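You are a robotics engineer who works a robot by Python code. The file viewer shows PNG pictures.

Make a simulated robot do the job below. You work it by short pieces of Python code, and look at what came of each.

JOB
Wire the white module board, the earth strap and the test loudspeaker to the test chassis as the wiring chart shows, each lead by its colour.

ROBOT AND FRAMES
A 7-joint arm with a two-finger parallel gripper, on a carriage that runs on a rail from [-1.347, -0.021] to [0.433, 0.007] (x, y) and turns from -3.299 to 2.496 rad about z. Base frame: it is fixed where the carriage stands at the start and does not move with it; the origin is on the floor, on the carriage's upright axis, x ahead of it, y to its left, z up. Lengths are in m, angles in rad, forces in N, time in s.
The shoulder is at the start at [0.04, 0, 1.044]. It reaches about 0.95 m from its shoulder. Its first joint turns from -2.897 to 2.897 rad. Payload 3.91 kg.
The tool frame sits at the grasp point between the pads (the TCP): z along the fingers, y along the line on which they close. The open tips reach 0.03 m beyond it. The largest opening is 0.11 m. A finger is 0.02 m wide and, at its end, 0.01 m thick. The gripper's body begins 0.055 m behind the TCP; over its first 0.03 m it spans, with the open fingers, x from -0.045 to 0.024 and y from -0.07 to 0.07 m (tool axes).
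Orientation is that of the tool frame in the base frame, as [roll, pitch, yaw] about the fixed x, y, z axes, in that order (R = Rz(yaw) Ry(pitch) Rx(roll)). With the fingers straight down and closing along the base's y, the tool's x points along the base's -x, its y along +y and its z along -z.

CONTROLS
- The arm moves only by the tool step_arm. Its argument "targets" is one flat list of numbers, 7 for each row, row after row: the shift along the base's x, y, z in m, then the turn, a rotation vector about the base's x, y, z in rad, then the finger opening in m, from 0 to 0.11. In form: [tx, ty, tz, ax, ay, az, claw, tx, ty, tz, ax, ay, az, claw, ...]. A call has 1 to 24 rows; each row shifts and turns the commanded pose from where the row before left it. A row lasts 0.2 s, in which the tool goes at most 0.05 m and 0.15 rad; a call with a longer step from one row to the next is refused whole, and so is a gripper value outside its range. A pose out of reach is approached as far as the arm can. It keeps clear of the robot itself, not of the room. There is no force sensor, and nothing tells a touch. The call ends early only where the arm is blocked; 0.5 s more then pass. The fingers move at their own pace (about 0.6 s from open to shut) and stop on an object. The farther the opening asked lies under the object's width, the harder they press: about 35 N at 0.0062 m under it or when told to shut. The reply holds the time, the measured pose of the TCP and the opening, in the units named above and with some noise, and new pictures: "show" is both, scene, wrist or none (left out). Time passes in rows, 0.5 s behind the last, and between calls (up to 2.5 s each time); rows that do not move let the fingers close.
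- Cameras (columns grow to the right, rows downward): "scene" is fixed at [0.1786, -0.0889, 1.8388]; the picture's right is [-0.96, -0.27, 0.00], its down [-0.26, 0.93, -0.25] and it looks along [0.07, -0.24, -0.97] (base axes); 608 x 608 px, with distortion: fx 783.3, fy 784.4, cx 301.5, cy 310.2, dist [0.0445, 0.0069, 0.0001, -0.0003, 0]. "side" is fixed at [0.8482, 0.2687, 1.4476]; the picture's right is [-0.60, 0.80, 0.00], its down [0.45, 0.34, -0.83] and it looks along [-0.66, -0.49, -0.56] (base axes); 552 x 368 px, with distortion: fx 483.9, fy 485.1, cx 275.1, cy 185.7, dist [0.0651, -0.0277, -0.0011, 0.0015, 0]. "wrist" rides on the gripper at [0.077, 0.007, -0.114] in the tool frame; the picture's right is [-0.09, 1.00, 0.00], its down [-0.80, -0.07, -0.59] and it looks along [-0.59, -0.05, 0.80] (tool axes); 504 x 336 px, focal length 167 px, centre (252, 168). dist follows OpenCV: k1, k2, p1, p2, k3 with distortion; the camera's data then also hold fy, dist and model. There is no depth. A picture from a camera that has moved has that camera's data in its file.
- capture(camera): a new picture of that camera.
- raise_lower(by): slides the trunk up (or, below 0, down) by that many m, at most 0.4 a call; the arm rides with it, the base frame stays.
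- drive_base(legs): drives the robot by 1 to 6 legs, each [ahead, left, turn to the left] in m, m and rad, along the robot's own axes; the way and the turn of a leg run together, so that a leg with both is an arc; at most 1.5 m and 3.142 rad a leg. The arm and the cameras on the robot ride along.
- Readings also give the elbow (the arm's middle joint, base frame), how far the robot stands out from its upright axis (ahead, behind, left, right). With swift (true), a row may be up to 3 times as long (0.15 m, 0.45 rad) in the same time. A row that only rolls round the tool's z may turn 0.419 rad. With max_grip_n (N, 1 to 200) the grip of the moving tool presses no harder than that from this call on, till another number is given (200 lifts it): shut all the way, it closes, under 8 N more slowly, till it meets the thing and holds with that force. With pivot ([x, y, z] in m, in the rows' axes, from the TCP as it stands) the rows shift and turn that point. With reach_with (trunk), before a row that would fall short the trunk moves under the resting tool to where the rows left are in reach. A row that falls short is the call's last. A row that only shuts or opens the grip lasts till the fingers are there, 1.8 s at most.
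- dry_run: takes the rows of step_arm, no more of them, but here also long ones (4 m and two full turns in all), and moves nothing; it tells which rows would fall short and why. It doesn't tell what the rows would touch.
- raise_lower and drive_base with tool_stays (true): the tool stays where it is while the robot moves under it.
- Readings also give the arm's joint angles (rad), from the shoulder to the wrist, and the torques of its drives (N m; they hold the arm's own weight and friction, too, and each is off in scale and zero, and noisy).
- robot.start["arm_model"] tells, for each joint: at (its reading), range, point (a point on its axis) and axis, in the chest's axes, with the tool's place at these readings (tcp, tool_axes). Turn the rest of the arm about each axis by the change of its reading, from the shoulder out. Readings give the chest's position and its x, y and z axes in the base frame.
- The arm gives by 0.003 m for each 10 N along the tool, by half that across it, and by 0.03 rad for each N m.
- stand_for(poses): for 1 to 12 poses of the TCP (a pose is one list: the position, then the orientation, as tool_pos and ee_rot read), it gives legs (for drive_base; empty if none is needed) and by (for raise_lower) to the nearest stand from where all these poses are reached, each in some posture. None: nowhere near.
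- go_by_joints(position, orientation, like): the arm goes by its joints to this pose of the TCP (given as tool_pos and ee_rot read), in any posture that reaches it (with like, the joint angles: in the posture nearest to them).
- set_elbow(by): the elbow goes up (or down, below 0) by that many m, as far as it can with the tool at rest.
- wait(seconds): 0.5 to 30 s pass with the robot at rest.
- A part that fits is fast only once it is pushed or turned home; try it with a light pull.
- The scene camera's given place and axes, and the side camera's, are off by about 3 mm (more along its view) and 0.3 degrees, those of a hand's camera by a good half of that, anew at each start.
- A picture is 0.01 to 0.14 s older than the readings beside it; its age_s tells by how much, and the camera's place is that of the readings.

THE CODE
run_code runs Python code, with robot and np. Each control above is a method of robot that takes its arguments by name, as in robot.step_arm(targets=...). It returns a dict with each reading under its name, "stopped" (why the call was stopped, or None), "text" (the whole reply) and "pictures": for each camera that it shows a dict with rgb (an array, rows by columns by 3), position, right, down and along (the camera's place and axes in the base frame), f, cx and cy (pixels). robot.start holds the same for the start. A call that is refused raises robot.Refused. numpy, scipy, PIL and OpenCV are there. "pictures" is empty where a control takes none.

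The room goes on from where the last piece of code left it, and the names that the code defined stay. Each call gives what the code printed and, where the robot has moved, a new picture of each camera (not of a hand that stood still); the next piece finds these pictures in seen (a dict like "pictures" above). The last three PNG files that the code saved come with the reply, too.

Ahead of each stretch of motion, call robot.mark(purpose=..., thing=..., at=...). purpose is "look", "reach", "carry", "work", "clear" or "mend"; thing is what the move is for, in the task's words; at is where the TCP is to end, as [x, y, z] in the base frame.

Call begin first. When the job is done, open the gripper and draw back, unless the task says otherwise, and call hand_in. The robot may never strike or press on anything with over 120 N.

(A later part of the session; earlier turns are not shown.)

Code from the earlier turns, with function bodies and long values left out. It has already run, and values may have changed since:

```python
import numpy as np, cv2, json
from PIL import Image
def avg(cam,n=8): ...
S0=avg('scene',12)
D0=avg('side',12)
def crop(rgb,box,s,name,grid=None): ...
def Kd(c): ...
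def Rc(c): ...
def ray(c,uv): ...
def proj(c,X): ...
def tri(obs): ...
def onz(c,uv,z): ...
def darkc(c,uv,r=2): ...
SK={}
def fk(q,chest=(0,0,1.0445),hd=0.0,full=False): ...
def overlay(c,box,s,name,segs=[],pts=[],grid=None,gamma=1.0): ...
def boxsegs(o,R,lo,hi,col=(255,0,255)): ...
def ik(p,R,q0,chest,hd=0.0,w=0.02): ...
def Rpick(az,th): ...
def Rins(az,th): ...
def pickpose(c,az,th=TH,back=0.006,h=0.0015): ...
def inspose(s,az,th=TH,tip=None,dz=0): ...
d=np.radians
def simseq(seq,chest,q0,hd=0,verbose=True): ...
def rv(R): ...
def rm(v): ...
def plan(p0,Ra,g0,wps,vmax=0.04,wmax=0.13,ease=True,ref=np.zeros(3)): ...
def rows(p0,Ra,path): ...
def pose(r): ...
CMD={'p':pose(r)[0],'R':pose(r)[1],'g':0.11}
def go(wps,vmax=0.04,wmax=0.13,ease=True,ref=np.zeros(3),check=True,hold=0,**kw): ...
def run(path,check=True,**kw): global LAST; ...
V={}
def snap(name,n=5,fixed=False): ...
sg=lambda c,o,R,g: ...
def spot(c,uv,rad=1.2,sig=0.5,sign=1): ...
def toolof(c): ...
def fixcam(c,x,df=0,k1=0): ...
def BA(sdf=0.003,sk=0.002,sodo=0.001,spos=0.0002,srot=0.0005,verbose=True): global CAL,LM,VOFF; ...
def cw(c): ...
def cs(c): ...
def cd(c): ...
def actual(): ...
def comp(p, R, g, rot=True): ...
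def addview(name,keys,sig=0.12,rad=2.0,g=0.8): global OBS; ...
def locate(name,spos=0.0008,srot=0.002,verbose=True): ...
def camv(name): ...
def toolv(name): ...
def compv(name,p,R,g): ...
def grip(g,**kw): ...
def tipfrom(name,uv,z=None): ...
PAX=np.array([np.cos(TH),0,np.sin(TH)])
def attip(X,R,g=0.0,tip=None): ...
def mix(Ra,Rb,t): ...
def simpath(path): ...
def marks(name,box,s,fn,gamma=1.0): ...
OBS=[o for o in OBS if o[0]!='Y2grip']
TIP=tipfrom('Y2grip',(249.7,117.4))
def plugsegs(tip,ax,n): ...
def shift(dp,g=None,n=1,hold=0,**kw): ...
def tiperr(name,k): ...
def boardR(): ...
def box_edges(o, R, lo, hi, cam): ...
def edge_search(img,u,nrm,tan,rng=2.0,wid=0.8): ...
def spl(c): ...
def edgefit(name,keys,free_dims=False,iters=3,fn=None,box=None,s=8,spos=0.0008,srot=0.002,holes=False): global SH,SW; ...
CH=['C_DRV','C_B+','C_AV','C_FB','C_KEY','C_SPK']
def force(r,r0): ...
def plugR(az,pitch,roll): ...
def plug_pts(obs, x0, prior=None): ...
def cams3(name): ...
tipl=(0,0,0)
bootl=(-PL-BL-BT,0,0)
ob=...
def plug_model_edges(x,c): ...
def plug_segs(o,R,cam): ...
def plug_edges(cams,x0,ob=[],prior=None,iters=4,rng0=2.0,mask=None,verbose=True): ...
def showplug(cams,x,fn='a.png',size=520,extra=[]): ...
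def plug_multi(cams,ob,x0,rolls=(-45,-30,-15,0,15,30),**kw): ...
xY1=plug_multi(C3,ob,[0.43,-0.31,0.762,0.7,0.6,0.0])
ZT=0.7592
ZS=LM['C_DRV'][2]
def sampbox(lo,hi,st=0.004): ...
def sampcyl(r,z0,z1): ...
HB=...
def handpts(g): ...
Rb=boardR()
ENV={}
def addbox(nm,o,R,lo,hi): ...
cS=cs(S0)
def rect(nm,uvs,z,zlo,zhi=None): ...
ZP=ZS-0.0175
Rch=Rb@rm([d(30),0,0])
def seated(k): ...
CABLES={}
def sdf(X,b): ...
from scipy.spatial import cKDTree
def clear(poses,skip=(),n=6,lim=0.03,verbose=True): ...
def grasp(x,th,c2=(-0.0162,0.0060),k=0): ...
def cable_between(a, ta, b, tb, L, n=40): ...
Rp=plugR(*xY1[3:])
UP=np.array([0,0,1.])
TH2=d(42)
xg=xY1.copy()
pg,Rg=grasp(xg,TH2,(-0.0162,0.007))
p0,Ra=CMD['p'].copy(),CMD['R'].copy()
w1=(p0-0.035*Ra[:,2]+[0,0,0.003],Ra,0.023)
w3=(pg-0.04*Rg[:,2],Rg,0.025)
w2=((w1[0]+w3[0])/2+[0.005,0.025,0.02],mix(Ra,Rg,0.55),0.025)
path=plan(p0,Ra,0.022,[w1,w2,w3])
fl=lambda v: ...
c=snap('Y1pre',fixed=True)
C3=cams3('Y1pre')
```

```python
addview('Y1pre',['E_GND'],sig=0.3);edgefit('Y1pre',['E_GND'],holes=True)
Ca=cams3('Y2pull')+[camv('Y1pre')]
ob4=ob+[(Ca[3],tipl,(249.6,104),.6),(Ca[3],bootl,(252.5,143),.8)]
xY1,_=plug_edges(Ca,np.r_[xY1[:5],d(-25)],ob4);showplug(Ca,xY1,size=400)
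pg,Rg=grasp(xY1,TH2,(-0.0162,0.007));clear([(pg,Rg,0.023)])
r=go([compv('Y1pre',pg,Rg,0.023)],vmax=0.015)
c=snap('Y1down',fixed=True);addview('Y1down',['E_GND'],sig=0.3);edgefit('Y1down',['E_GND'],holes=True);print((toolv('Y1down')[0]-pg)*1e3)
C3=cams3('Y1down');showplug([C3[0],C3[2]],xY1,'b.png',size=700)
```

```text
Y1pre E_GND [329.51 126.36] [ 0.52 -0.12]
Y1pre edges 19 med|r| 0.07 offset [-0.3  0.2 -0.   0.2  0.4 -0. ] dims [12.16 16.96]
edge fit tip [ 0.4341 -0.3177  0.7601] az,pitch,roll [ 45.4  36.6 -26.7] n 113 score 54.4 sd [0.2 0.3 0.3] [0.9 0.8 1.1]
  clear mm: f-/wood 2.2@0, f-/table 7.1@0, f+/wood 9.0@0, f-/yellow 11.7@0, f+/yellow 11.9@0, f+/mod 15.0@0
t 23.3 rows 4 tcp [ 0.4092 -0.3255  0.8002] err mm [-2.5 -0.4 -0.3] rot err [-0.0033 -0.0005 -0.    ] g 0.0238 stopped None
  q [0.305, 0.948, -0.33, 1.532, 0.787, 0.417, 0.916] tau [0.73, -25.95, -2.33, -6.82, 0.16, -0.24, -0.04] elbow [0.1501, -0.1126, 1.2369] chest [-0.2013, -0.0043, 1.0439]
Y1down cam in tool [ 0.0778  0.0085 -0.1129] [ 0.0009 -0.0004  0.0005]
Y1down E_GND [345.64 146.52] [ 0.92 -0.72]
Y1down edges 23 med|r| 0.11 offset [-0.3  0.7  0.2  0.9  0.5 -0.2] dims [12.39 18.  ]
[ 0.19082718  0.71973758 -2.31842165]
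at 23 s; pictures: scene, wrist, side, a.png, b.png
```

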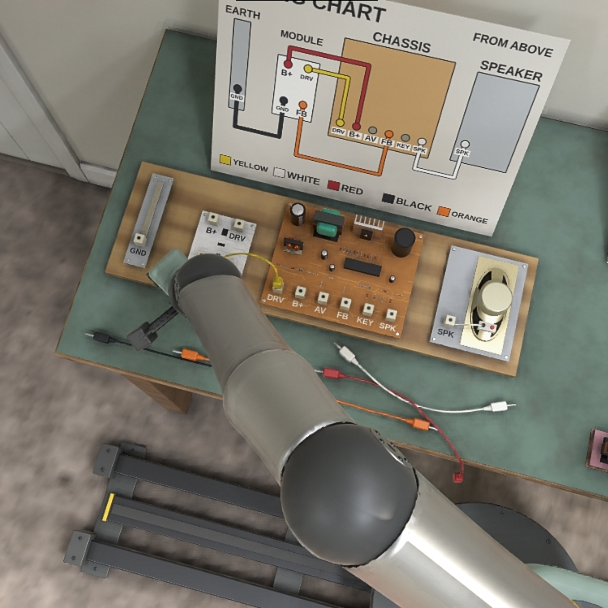

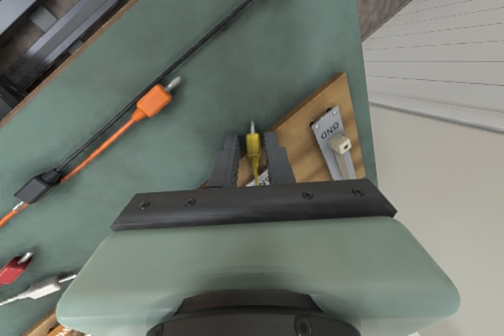

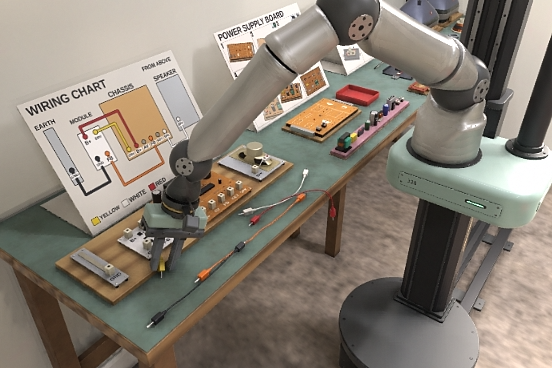

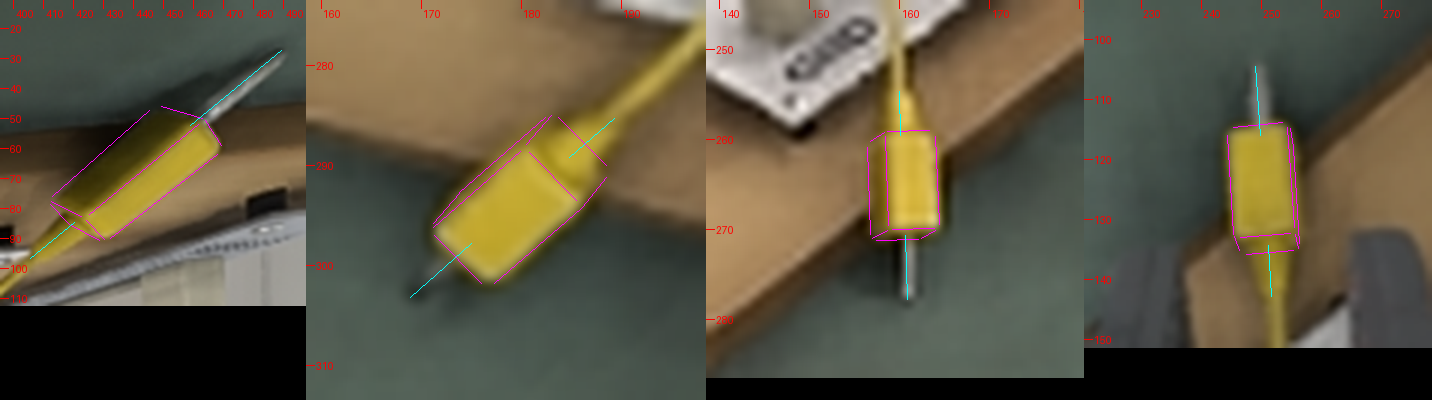

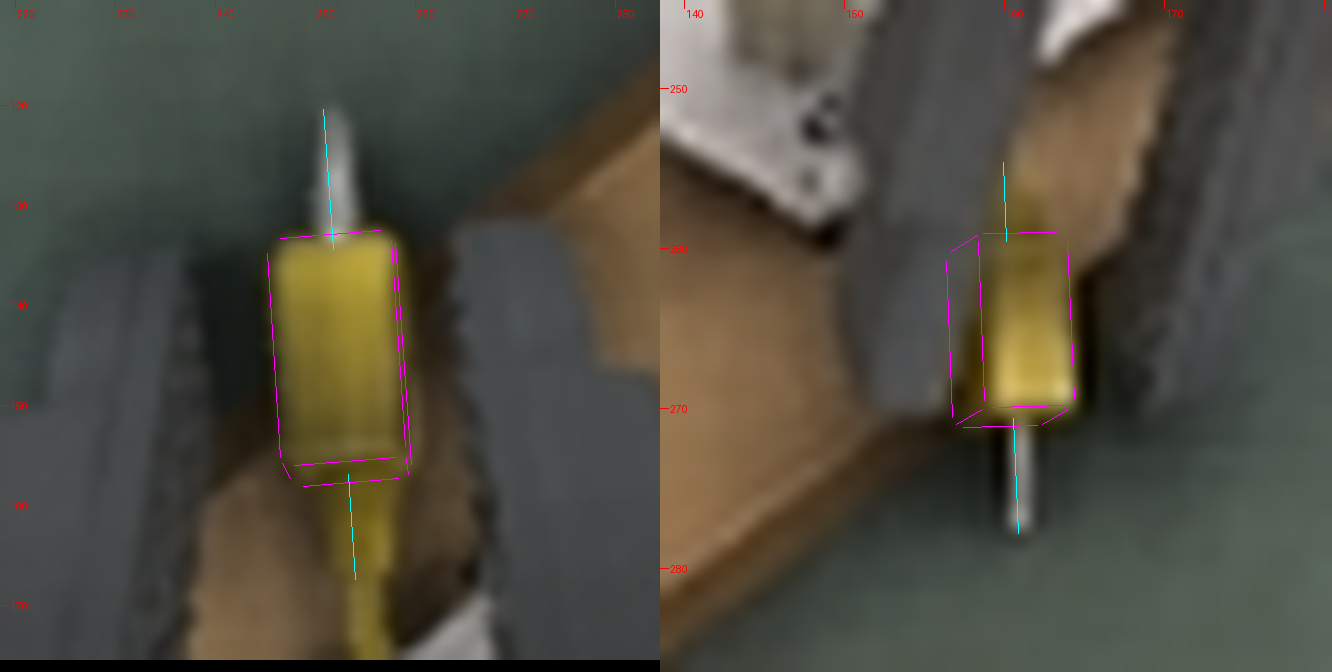

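```python
dp=np.array([0,0,0.0022])+CMD['R'][:,1]*0.0015-0.0005*plugR(*xY1[3:])[:,0]
p1=CMD['p']+dp
r=run([(p1,CMD['R'].copy(),0.020),(p1,CMD['R'].copy(),0.0)],check=False)
c=snap('Y1grip',fixed=True);addview('Y1grip',['E_GND'],sig=0.3);edgefit('Y1grip',['E_GND'],holes=True);print((toolv('Y1grip')[0]-pg)*1e3)
C3=cams3('Y1grip');showplug([C3[0],C3[2]],xY1,'b.png',size=700)
```

```text
t 24.2 rows 2 tcp [ 0.4124 -0.3246  0.803 ] err mm [-0.2  1.4 -0.5] rot err [-0.0033 -0.0005 -0.    ] g 0.0108 stopped None
  q [0.302, 0.946, -0.337, 1.529, 0.782, 0.424, 0.922] tau [1.03, -25.19, -1.8, -7.27, 0.16, -0.13, -0.06] elbow [0.1476, -0.1135, 1.2373] chest [-0.2014, -0.0042, 1.0439]
Y1grip cam in tool [ 0.0758  0.0078 -0.114 ] [ 0.001  -0.0014  0.0009]
Y1grip E_GND [342.14 145.62] [ 1.08 -0.6 ]
Y1grip edges 22 med|r| 0.15 offset [-0.4  0.6  0.3  0.8  0.6 -0.1] dims [12.38 17.97]
[1.36484038 0.39586614 1.06861955]
at 24 s; pictures: scene, wrist, side, b.png
```

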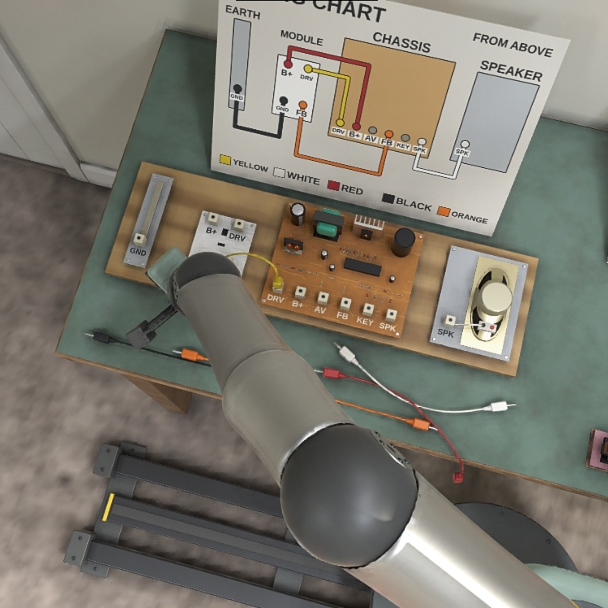

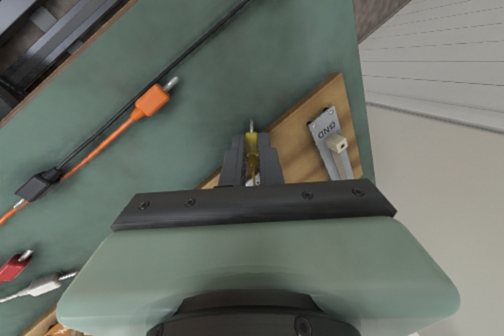

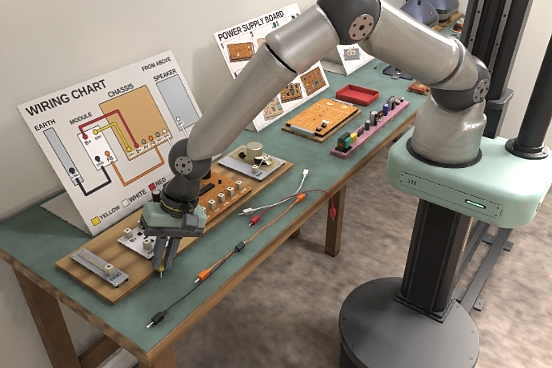

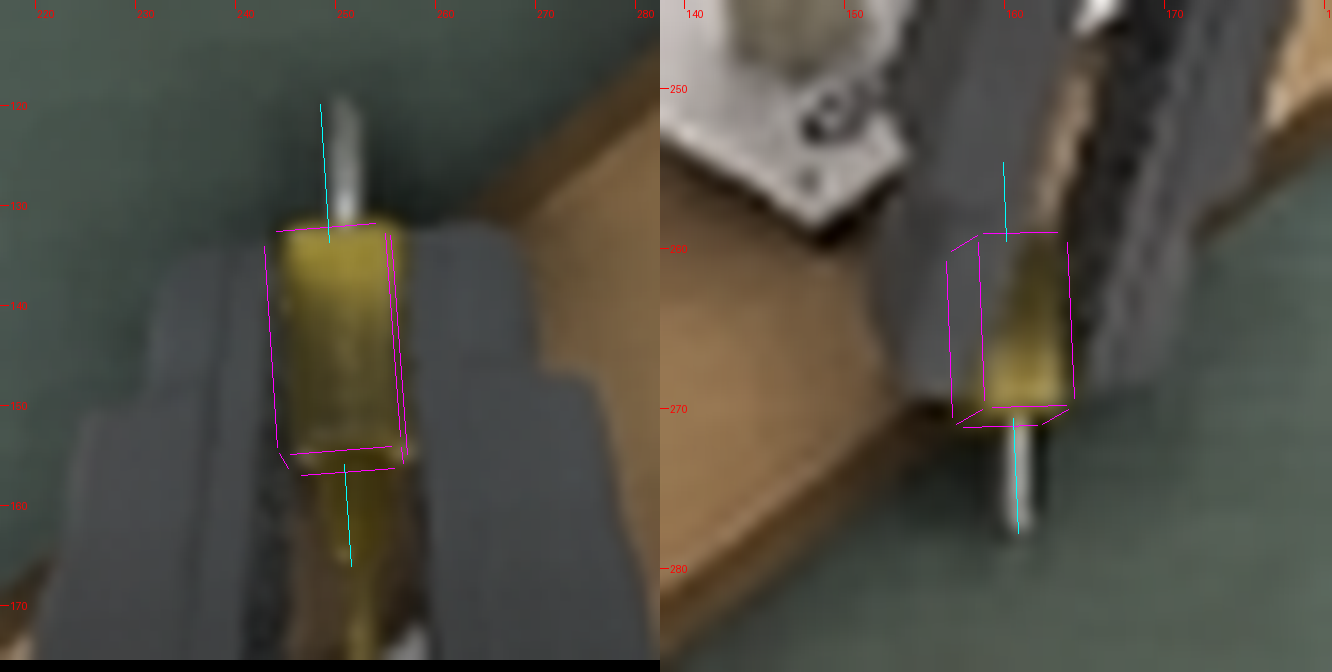

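```python
def inhand(name,uv,x):
    global TIP,PAX
    o,v=ray(camv(name),uv);X=o+v*((x[:3]-o)@v);p,R=toolv(name);TIP=R.T@(X-p);a=R.T@plugR(*x[3:])[:,0];a[1]=0;PAX=a/np.linalg.norm(a)
    th=np.arctan2(PAX[2],PAX[0]);c2=np.array([0.01,0,0.03])-TIP;print('TIP',TIP.round(4),'theta',np.degrees(th).round(1),'c2 along',round(c2@PAX,4),'up',round(c2@np.array([PAX[2],0,-PAX[0]]),4));return th
th=inhand('Y1grip',(249.7,119.0),xY1)
Ri=Rins(d(70),th);Ra=CMD['R'];t0=CMD['p']+Ra@TIP;s=LM['M_DRV']
wps=[attip(t0+[-0.004,-0.001,0.028],mix(Ra,Ri,0.1)),attip((0.405,-0.365,0.822),mix(Ra,Ri,0.55)),attip(s+[0,0,0.016],Ri)]
path=plan(CMD['p'],CMD['R'],0,wps,ref=TIP,vmax=0.03);print(len(path));simpath(path);clear(path[1:],skip=('yellow',))
def plugclear(path,skip=()):
    out=[]
    for i,(p,R,g) in enumerate(path):
        X=p+(TIP-np.outer(np.linspace(0,0.036,10),PAX))@R.T;rad=np.where(np.linspace(0,0.036,10)<0.0135,0.0015,0.007)
        out+=[((sdf(X,b)-rad).min(),en,i) for en,b in ENV.items() if en not in skip]
    print('  plug clear',[(round(a*1e3,1),b,c_) for a,b,c_ in sorted(out)[:4]])
plugclear(path[1:])
robot.mark(purpose='carry',thing='yellow plug to module DRV',at=fl(attip(s-0.014*UP,Ri)[0]))
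r=run(path);c=snap('Y1hov',fixed=True)
overlay(cw(c),(100,30,400,190),5,'a.png',pts=[LM[k] for k in SK],grid=10)
```

```text
TIP [ 0.0172 -0.0001  0.0469] theta 41.8 c2 along -0.0167 up 0.0078
9
sim end q [-0.07  1.34 -1.06  1.21  0.23  0.84  1.43] max step 0.13 min|q6| 0.47 err 0.0
  clear mm: 
  plug clear [(np.float64(14.5), 'M_DRV', 7), (np.float64(17.6), 'M_DRV', 6), (np.float64(21.9), 'M_GND', 4), (np.float64(26.2), 'M_GND', 3)]
t 26.5 rows 9 tcp [ 0.3727 -0.4254  0.8587] err mm [-1.6 -0.5 -0. ] rot err [0.0024 0.0045 0.0016] g 0.0108 stopped None
  q [-0.065, 1.339, -1.054, 1.213, 0.227, 0.841, 1.428] tau [0.43, -26.84, -7.54, -4.22, -0.54, -0.02, -0.02] elbow [0.2145, -0.0134, 1.1131] chest [-0.2014, -0.0042, 1.044]
Y1hov cam in tool [ 0.0786  0.0069 -0.114 ] [ 0.0005 -0.0015 -0.0012]
at 27 s; pictures: scene, wrist, side, a.png
```

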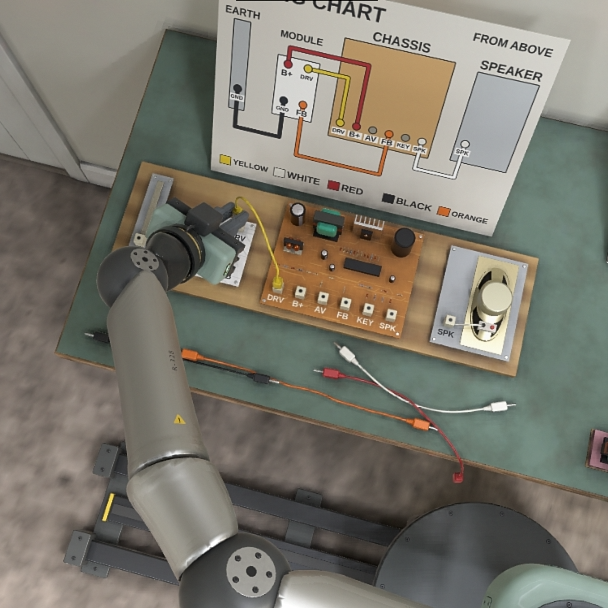

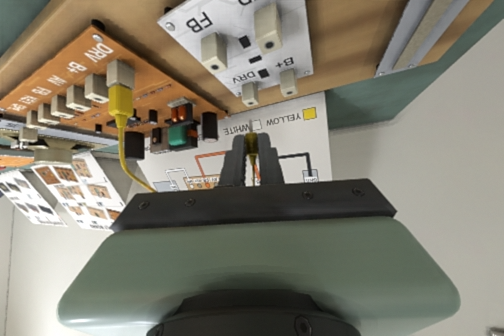

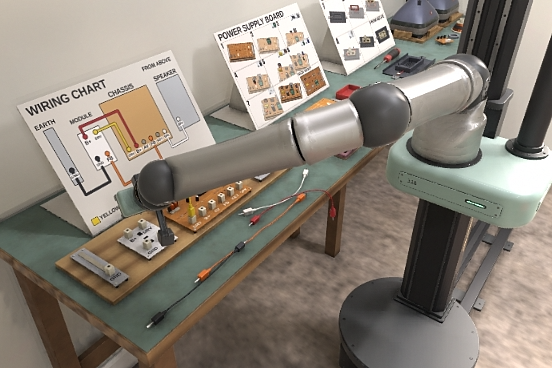

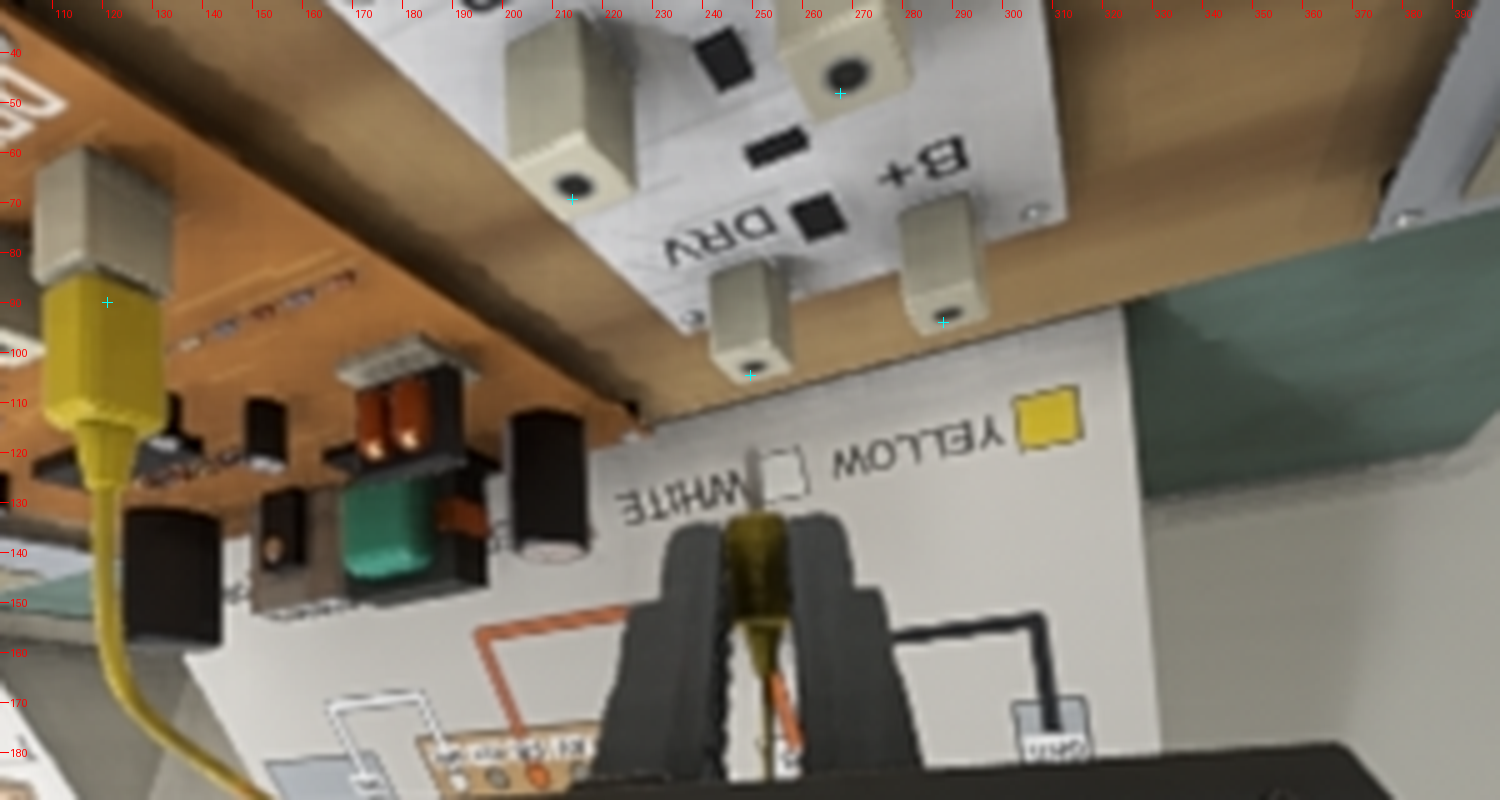

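```python
MO=['M_DRV','M_B+','M_FB','M_GND']
for k,u in zip(MO,[(250.3,102.8),(289.3,92.3),(214.4,66.6),(269,44.4)]):
    uu=spot(V['Y1hov'],u,1.0,0.6 if k in MO[:2] else 1.2);OBS.append(('Y1hov',k,uu,0.15));print(k,uu.round(2))
OBS=[o for o in OBS if o[0] not in('Y2near','Y2grip')]
LMold=dict(LM);D=BA(spos=0.0007,srot=0.002,sodo=0.002,verbose=False);print({k:((LM[k]-LMold[k])*1e3).round(1) for k in SK},CAL[12:].round(4));print(D['Y1hov'].round(2))
th=inhand('Y1grip',(249.7,119.0),xY1)
tiperr('Y1hov','M_DRV');edgefit('Y1hov',MO+['C_DRV'],holes=True);e=tiperr('Y1hov','M_DRV')
def heldx(name):
    p,R=toolv(name);a=R@PAX;Rp=np.c_[a,R[:,1],np.cross(a,R[:,1])];return p+R@TIP,Rp
def showheld(name,fn='a.png',cams=(0,1),size=700):
    o,Rp=heldx(name);p,R=toolv(name);ims=[]
    for i in cams:
        c=cams3(name)[i];m=proj(c,o-0.02*Rp[:,0]);h=[34,16,16][i];s=size//(2*h);box=(int(m[0])-h,int(m[1])-h,int(m[0])+h,int(m[1])+h)
        segs=plug_segs(o,Rp@rm([0,1e-4,0]),c)
        if i: segs+=[(p+R@np.array(a),p+R@np.array(b),(0,255,0)) for sgn in(1,-1) for a,b in [((-0.01,sgn*0.006,0.03),(-0.01,sgn*0.016,0.03))]]
        overlay(c,box,s,'/tmp/t.bmp',segs,pts=[LM[k] for k in SK],grid=5,gamma=0.8);ims.append(Image.open('/tmp/t.bmp').copy())
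    im=Image.new('RGB',(sum(i.width for i in ims),max(i.height for i in ims)));X=0
    for i in ims: im.paste(i,(X,0));X+=i.width
    im.save(fn)
showheld('Y1hov')
```

```text
M_DRV [250.34 102.96]
M_B+ [289.18  92.38]
M_FB [214.48  66.8 ]
M_GND [268.88  44.72]
{'E_GND': array([ 0.6, -0. , -0.3]), 'M_B+': array([ 0.5, -0.2, -0.3]), 'M_DRV': array([ 0.5, -0.2, -0.3]), 'M_GND': array([ 0.5, -0. , -0.3]), 'M_FB': array([ 0.4, -0.1, -0.3]), 'C_DRV': array([ 0.3, -0.1, -0.3]), 'C_B+': array([ 0.3, -0.1, -0.3]), 'C_AV': array([ 0.2, -0.2, -0.3]), 'C_FB': array([ 0.2, -0.2, -0.3]), 'C_KEY': array([ 0.2, -0.2, -0.3]), 'C_SPK': array([ 0.1, -0.2, -0.3]), 'S_SPK': array([ 0. , -0.3, -0.3])} [ 0.      0.0006  0.0007 -0.0006 -0.0025 -0.0002  0.0013 -0.0001]
[[-0.    0.03]
 [-0.01 -0.03]
 [ 0.   -0.01]
 [ 0.01  0.03]]
TIP [ 0.0171 -0.0001  0.0468] theta 41.9 c2 along -0.0165 up 0.0078
Y1hov tip-socket mm [-1.74  0.01 16.02] axis [-0.0059  0.0007 -1.    ]
Y1hov edges 161 med|r| 0.2 offset [-0.6  1.2  1.  -1.2 -1.  -3.8] dims [12.43 17.51]
Y1hov tip-socket mm [-1.95 -0.28 16.2 ] axis [-0.0015  0.0009 -1.    ]
at 27 s; pictures: a.png
```

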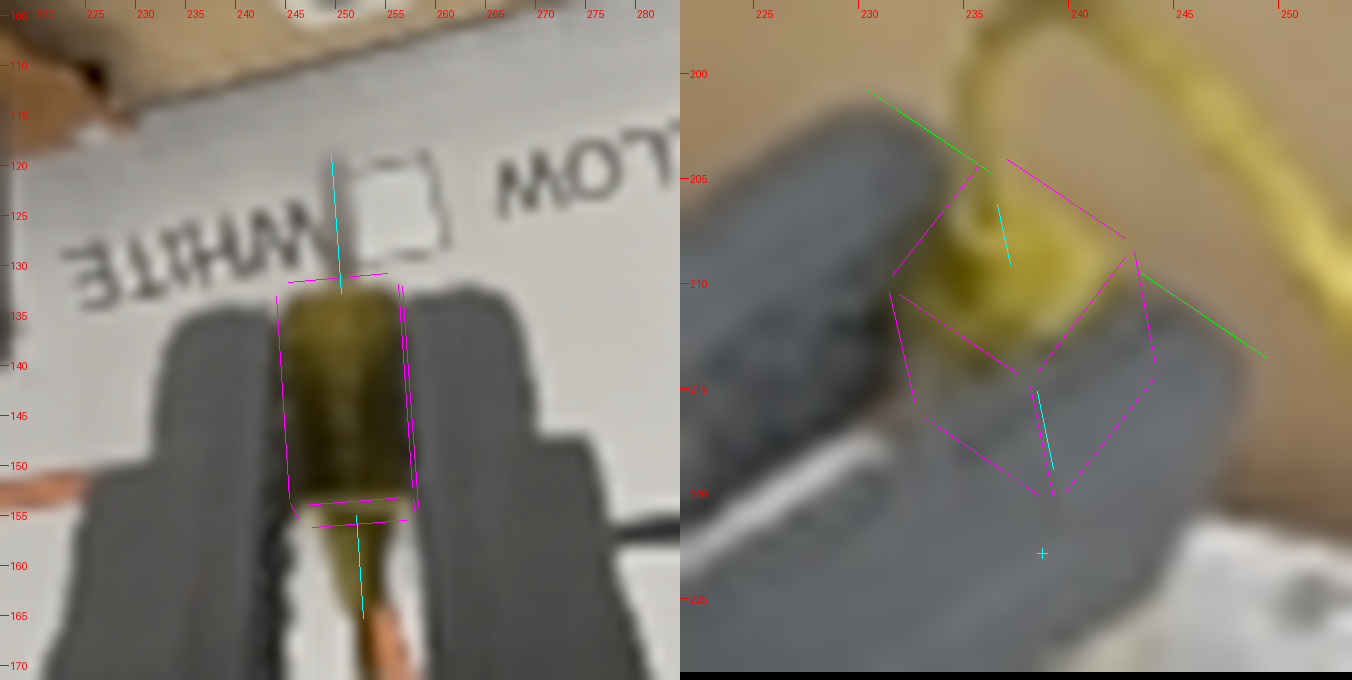

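```python
robot.mark(purpose='work',thing='yellow plug into module DRV',at=fl(CMD['p']-e-0.014*UP))
TIP=TIP+0.0004*np.array([PAX[2],0,-PAX[0]])
edgefit('Y1hov',MO,holes=True);e=tiperr('Y1hov','M_DRV')
r=shift(-e+0.0022*UP,n=2);REF=r
c=snap('Y1near',fixed=True);VOFF['Y1near']=np.zeros(6)
def autoloc(name,holes,edges,rad=3.5):
    # holes first (wide search), then edges
    global OBS
    VOFF[name]=np.zeros(6);OBS=[o for o in OBS if o[0]!=name]
    if holes:
        for k in holes: OBS.append((name,k,spot(V[name],proj(camv(name),LM[k]),rad,0.8),0.2))
        locate(name)
    if edges: edgefit(name,edges,holes=bool(holes))
autoloc('Y1near',['M_FB','M_GND'],MO);e=tiperr('Y1near','M_DRV')
marks('Y1near',(195,40,305,140),9,'b.png');showheld('Y1near')
```

```text
Y1hov edges 126 med|r| 0.17 offset [-0.4  1.2  0.9 -1.6 -0.2 -2.8] dims [12.34 17.75]
Y1hov tip-socket mm [-1.78  0.2  16.16] axis [-0.0023  0.0018 -1.    ]
t 27.4 rows 2 tcp [ 0.3734 -0.4254  0.8432] err mm [-2.6 -0.3 -1.5] rot err [0.0031 0.0036 0.0024] g 0.0108 stopped None
  q [-0.056, 1.363, -1.045, 1.197, 0.232, 0.834, 1.443] tau [1.41, -25.88, -7.84, -4.63, -0.59, 0.0, 0.02] elbow [0.2145, -0.0152, 1.1053] chest [-0.2014, -0.0042, 1.0439]
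Y1near cam in tool [ 0.0783  0.0074 -0.1148] [-0.     -0.      0.0021]
Y1near offset [ 0.4  1.5 -0.4  0.8 -0.1  0.2] rms px 0.09 2
Y1near edges 131 med|r| 0.22 offset [-0.6  1.1  1.1  2.6 -5.3 -1.8] dims [12.38 17.55]
Y1near tip-socket mm [-0.19 -0.05  1.68] axis [-0.0003 -0.0011 -1.    ]
at 27 s; pictures: scene, wrist, side, b.png, a.png
```

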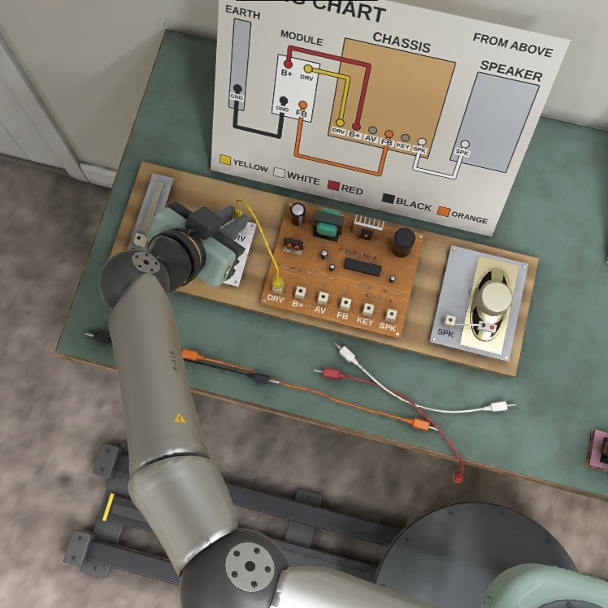

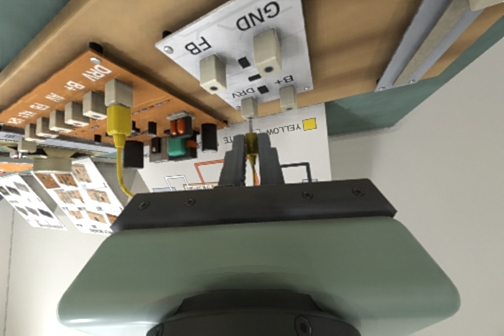

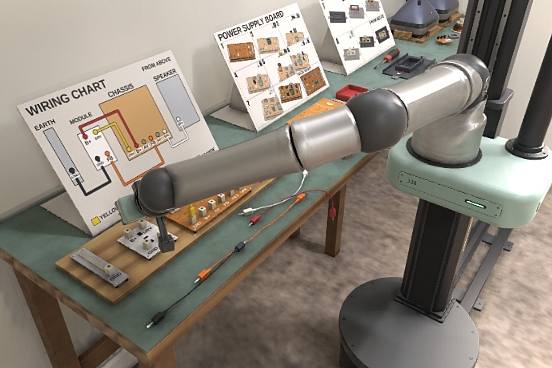

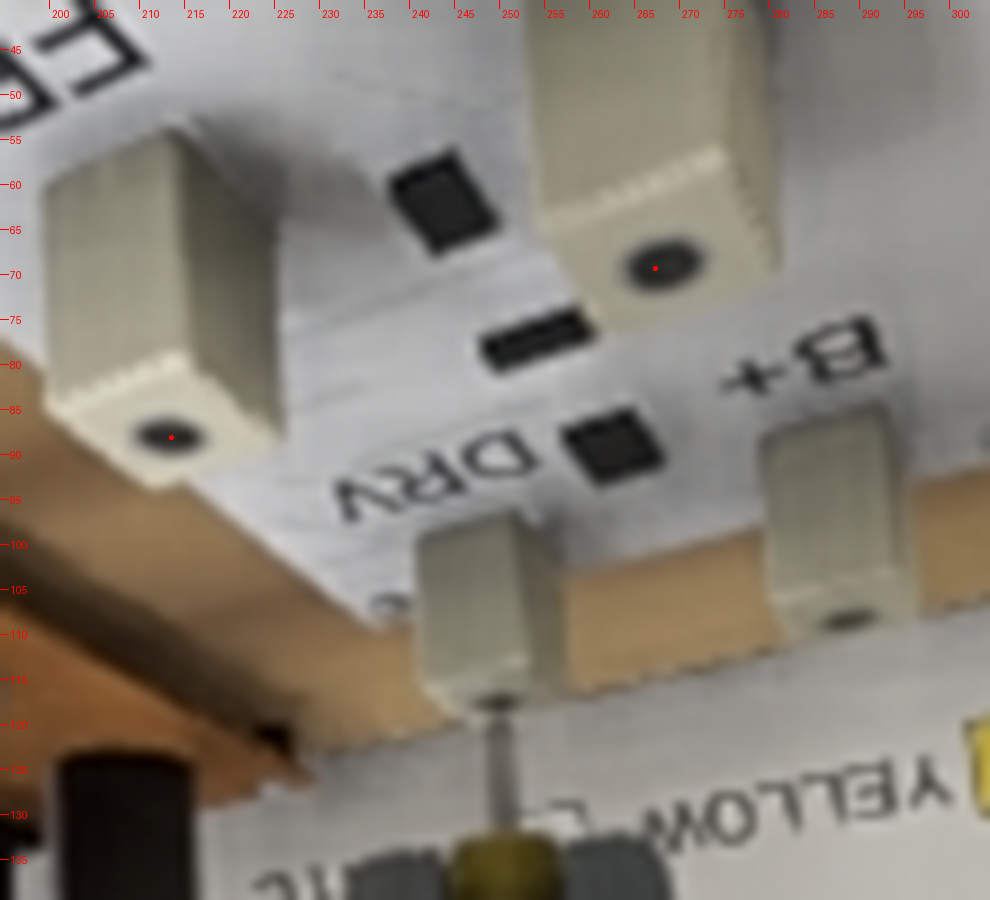

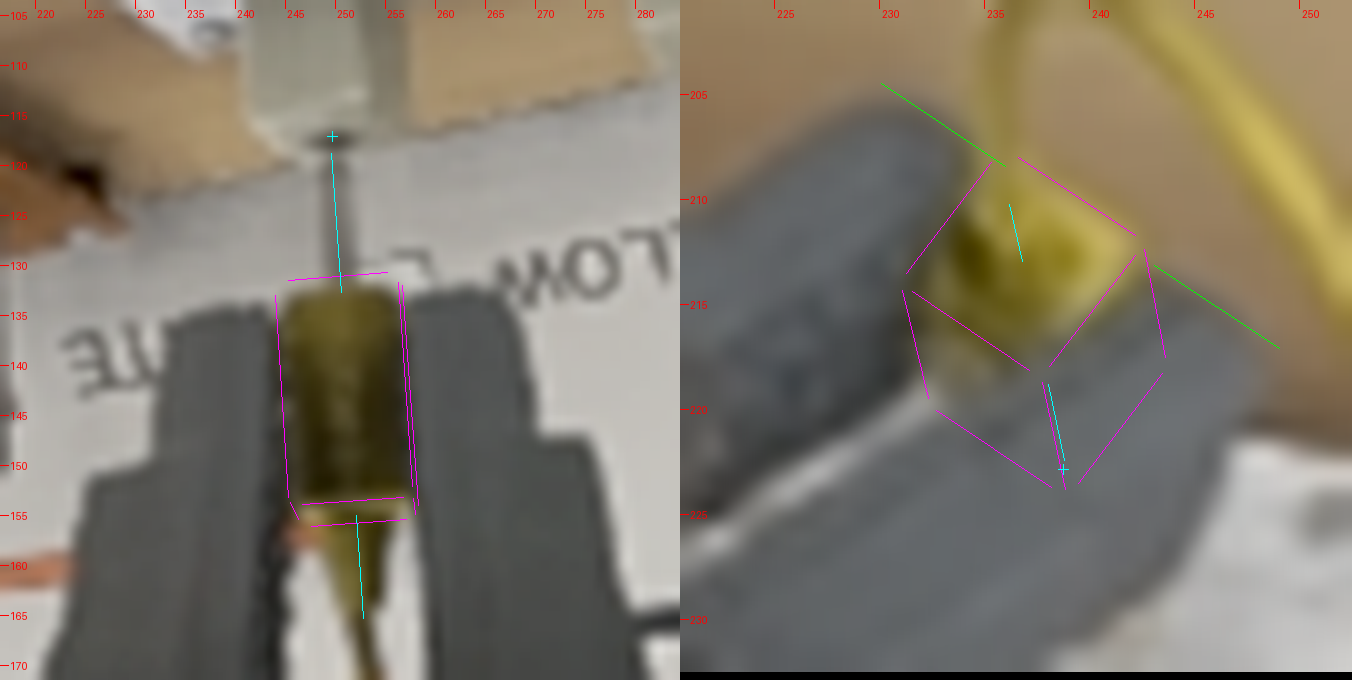

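```python
def insert(nm,k,edges,e,holes=[],first=0.0052,depth=0.0186):
    r=shift(-e*np.array([1,1,1])-first*UP,n=3);F=force(r,REF)
    snap(nm+'in1');autoloc(nm+'in1',holes,edges);e1=tiperr(nm+'in1',k)
    if F[2]<-6.5 or e1[2]>-0.003:
        print('NOT ENTERED?');showheld_w(nm+'in1');return False
    r=shift(-(depth-first)*UP,n=5);F=force(r,REF)
    snap(nm+'in2');autoloc(nm+'in2',holes,edges);tiperr(nm+'in2',k);showheld_w(nm+'in1',nm+'in2');return True
def showheld_w(*names,fn='a.png'):
    im=Image.new('RGB',(600*len(names),750))
    for i,n in enumerate(names):
        crop((255*(V[n]['rgb']/255.)**0.8).astype(np.uint8),(222,95,282,170),10,'/tmp/t.bmp',5);im.paste(Image.open('/tmp/t.bmp'),(600*i,0))
    im.save(fn)
insert('Y1','M_DRV',MO[1:],e)
```

```text
t 28.3 rows 3 tcp [ 0.3731 -0.425   0.8371] err mm [-3.1  0.1 -0.8] rot err [-0.0005  0.0084 -0.0024] g 0.0108 stopped None
  q [-0.054, 1.375, -1.044, 1.189, 0.232, 0.836, 1.452] tau [0.26, -24.77, -6.31, -4.72, -0.11, -0.17, 0.06] elbow [0.2127, -0.0136, 1.0983] chest [-0.2016, -0.0041, 1.044]
force on the thing N [ 1.2  0.7 -2.6]
Y1in1 cam in tool [ 0.0767  0.0069 -0.1147] [-0.0014  0.0005 -0.002 ]
Y1in1 edges 105 med|r| 0.17 offset [ 0.2 -0.1  0.3  3.9 -1.2 -5. ] dims [12.3 17.4]
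Y1in1 tip-socket mm [-0.47 -0.21 -4.04] axis [-0.0049 -0.0054 -1.    ]
t 29.4 rows 5 tcp [ 0.3732 -0.4247  0.8276] err mm [-3.   0.4  3.1] rot err [-0.0052  0.0072  0.0016] g 0.0108 stopped None
  q [-0.052, 1.396, -1.042, 1.182, 0.234, 0.831, 1.466] tau [0.44, -21.16, -2.17, -4.58, 1.07, -0.34, 0.0] elbow [0.2157, -0.0181, 1.0903] chest [-0.2032, -0.004, 1.0443]
force on the thing N [  2.4   0.2 -11.3]
Y1in2 cam in tool [ 0.0781  0.0088 -0.1148] [ 0.0031 -0.0001 -0.0015]
Y1in2 edges 100 med|r| 0.2 offset [-0.7 -0.3  1.1 12.9 -0.7  0.3] dims [12.34 17.4 ]
Y1in2 tip-socket mm [ -0.53  -0.36 -13.23] axis [-0.0148 -0.016  -0.9998]
at 29 s; pictures: scene, wrist, side, a.png
```

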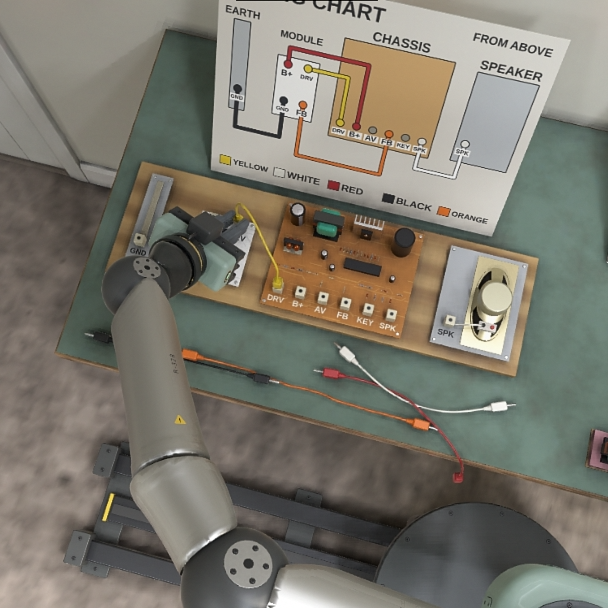

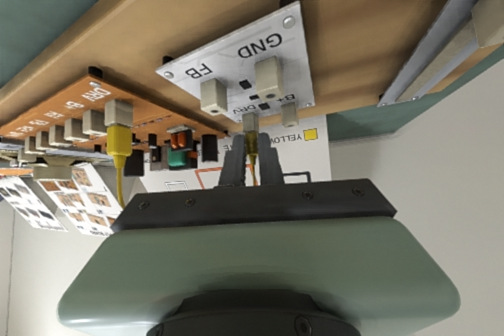

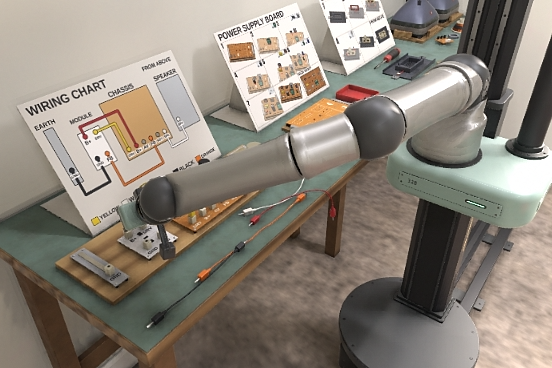

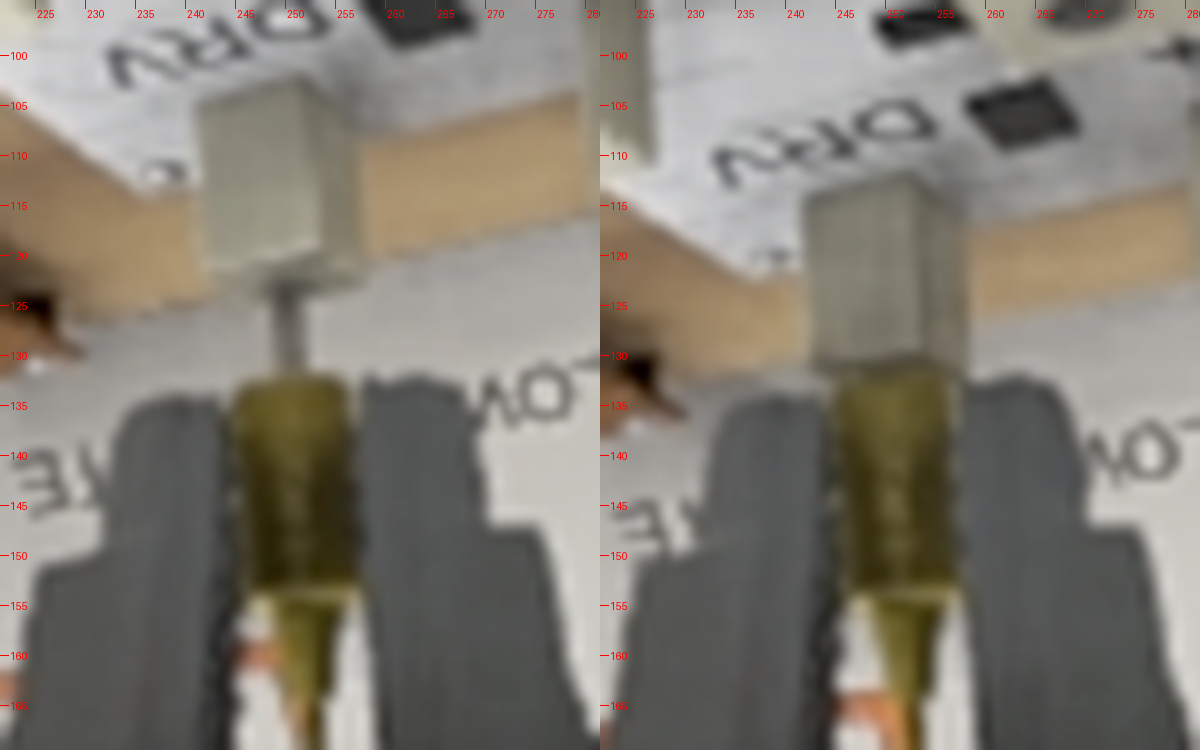

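```python
r=shift([0.0003,0,-0.002],n=1);force(r,REF)
snap('Y1in3');autoloc('Y1in3',[],MO[1:]+['C_DRV']);tiperr('Y1in3','M_DRV');autoloc('Y1in2',[],MO[1:]+['C_DRV']);tiperr('Y1in2','M_DRV');showheld_w('Y1in2','Y1in3')
```

```text
t 29.9 rows 1 tcp [ 0.3732 -0.4247  0.8276] err mm [-3.3  0.4  5.1] rot err [-0.0063  0.0069 -0.0007] g 0.0108 stopped None
  q [-0.054, 1.398, -1.044, 1.18, 0.234, 0.831, 1.468] tau [-0.11, -18.37, -1.09, -4.27, 1.54, -0.29, 0.0] elbow [0.2157, -0.0181, 1.0903] chest [-0.2034, -0.0039, 1.0444]
force on the thing N [  2.5   0.4 -14.6]
Y1in3 cam in tool [ 0.0783  0.0086 -0.1148] [ 0.0014 -0.0006 -0.0022]
Y1in3 edges 138 med|r| 0.21 offset [-0.6  0.4  1.6  3.8  0.5 -1.2] dims [12.37 17.47]
Y1in3 tip-socket mm [ -0.46  -0.28 -14.07] axis [-0.0092 -0.0099 -0.9999]
Y1in2 edges 110 med|r| 0.24 offset [ -1.8   0.6   1.7   0.5  -1.4 -19.9] dims [12.36 17.73]
Y1in2 tip-socket mm [ -0.44  -0.32 -14.41] axis [ 0.0087 -0.0125 -0.9999]
at 30 s; pictures: scene, wrist, side, a.png
```

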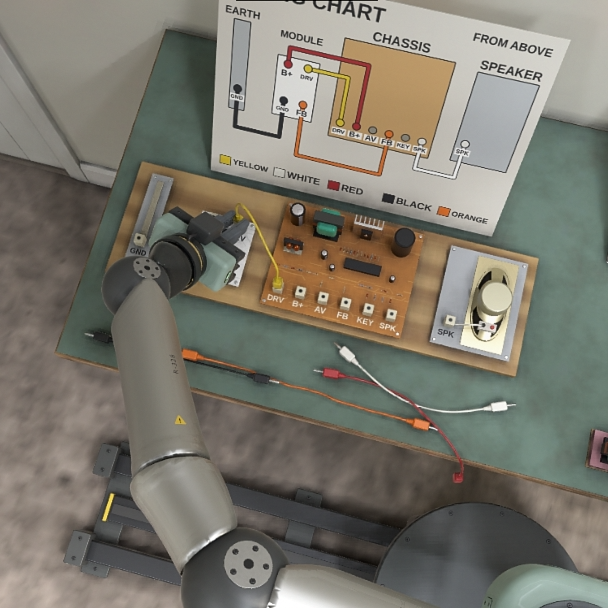

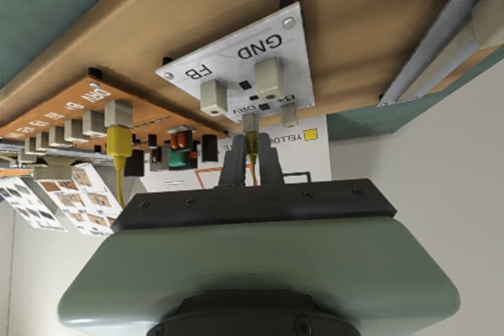

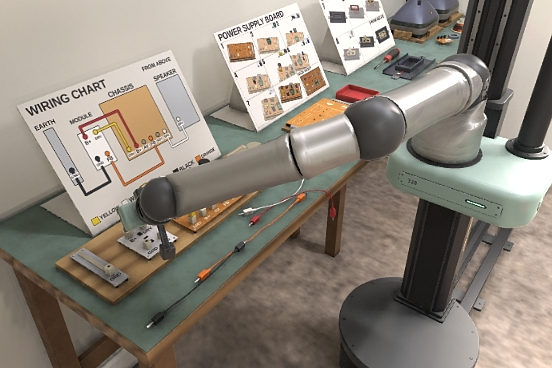

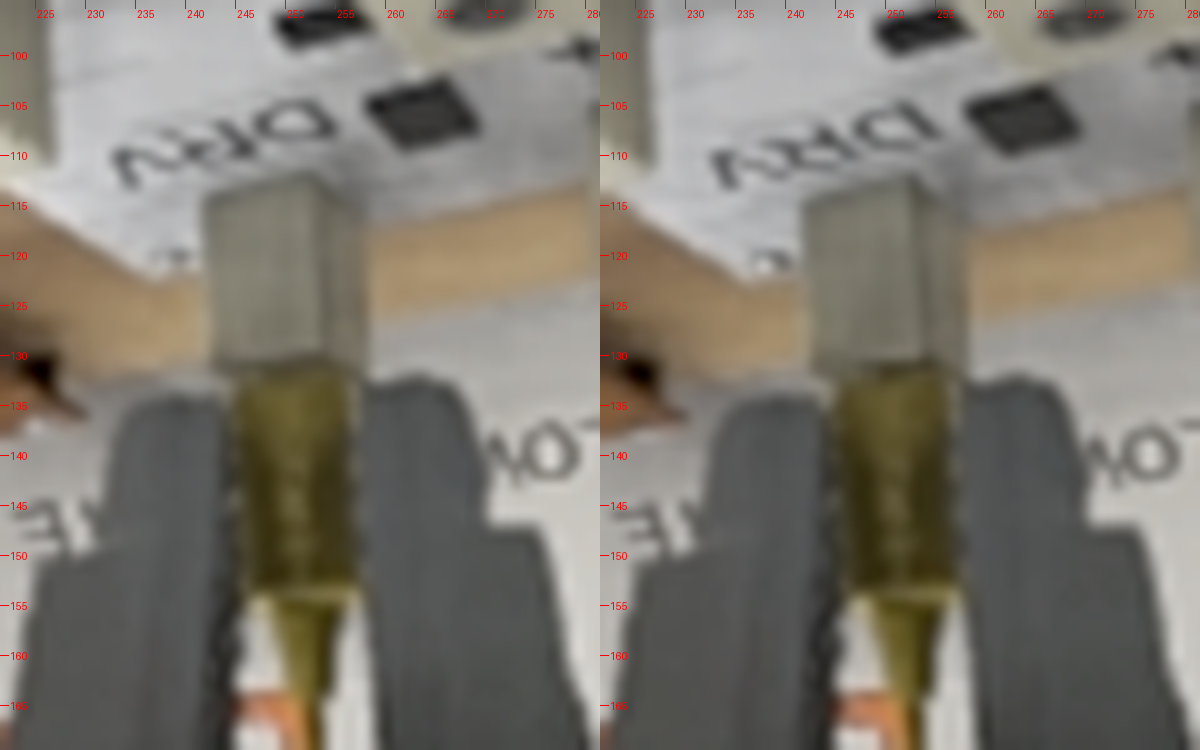

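```python
r=shift([-0.0003,0,0.0080],n=3);force(r,REF)
snap('Y1pull',fixed=True);autoloc('Y1pull',[],MO[1:]+['C_DRV']);tiperr('Y1pull','M_DRV');showheld_w('Y1in3','Y1pull',fn='b.png')
seated('M_DRV');CABLES['yellow']=cable_between(LM['C_DRV']+0.032*UP,UP,LM['M_DRV']+0.032*UP,UP,0.19);print(CABLES['yellow'][:,2].max())
cS=cs(S0);cD=cd(D0)
for nm in ['Y2hov']: edgefit(nm,CH+['M_FB'])
Ca=[camv('Y2pre2'),camv('Y2down'),cS,cD]
ob=[(Ca[0],tipl,(274.5,76.5),.6),(Ca[0],bootl,(267.6,31),1),(cS,tipl,(313,369.7),.6),(cS,bootl,(345,375.5),.7)]
xR1=plug_multi(Ca,ob,[0.211,-0.278,0.765,0.15,0,0],rolls=(-10,0,10));showplug(Ca,xR1,size=400)
```

```text
t 30.7 rows 3 tcp [ 0.3732 -0.4249  0.8278] err mm [-3.   0.2 -2.7] rot err [0.0009 0.0065 0.0021] g 0.0108 stopped None
  q [-0.052, 1.389, -1.038, 1.185, 0.234, 0.829, 1.461] tau [-0.13, -27.69, -7.59, -5.26, -0.4, -0.31, -0.09] elbow [0.2123, -0.0177, 1.0923] chest [-0.2023, -0.0037, 1.0433]
force on the thing N [1.6 1.5 1.1]
Y1pull cam in tool [ 0.0763  0.0085 -0.1151] [ 0.0045  0.0011 -0.0008]
Y1pull edges 137 med|r| 0.18 offset [-0.3 -1.6  0.7  6.8 -0.1 -1.6] dims [12.37 17.43]
Y1pull tip-socket mm [ -0.54  -0.27 -13.98] axis [-0.01   -0.0037 -0.9999]
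0.896954443876363
Y2hov edges 171 med|r| 0.21 offset [ 0.7  0.4 -1.   1.3  1.5 -1.5] dims [12.52 16.92]
pts fit [ 0.2124 -0.2788  0.7645] [4.8 5.4 0. ] res [-0.2 -0.   0.5  0.1 -0.5  0.1  0.7 -0.3 -0.1  0.2  0. ]
edge fit tip [ 0.2115 -0.2788  0.7631] az,pitch,roll [4.1 4.5 0.8] n 121 score 32.5 sd [0.3 0.3 0.7] [0.7 1.4 1.3]
edge fit tip [ 0.2115 -0.2788  0.7631] az,pitch,roll [4.2 4.2 0.8] n 114 score 31.5 sd [0.3 0.3 0.7] [0.7 1.5 1.4]
edge fit tip [ 0.2115 -0.2788  0.7631] az,pitch,roll [4.  4.3 1.6] n 114 score 30.8 sd [0.3 0.3 0.7] [0.7 1.5 1.3]
at 31 s; pictures: scene, wrist, side, b.png, a.png
```

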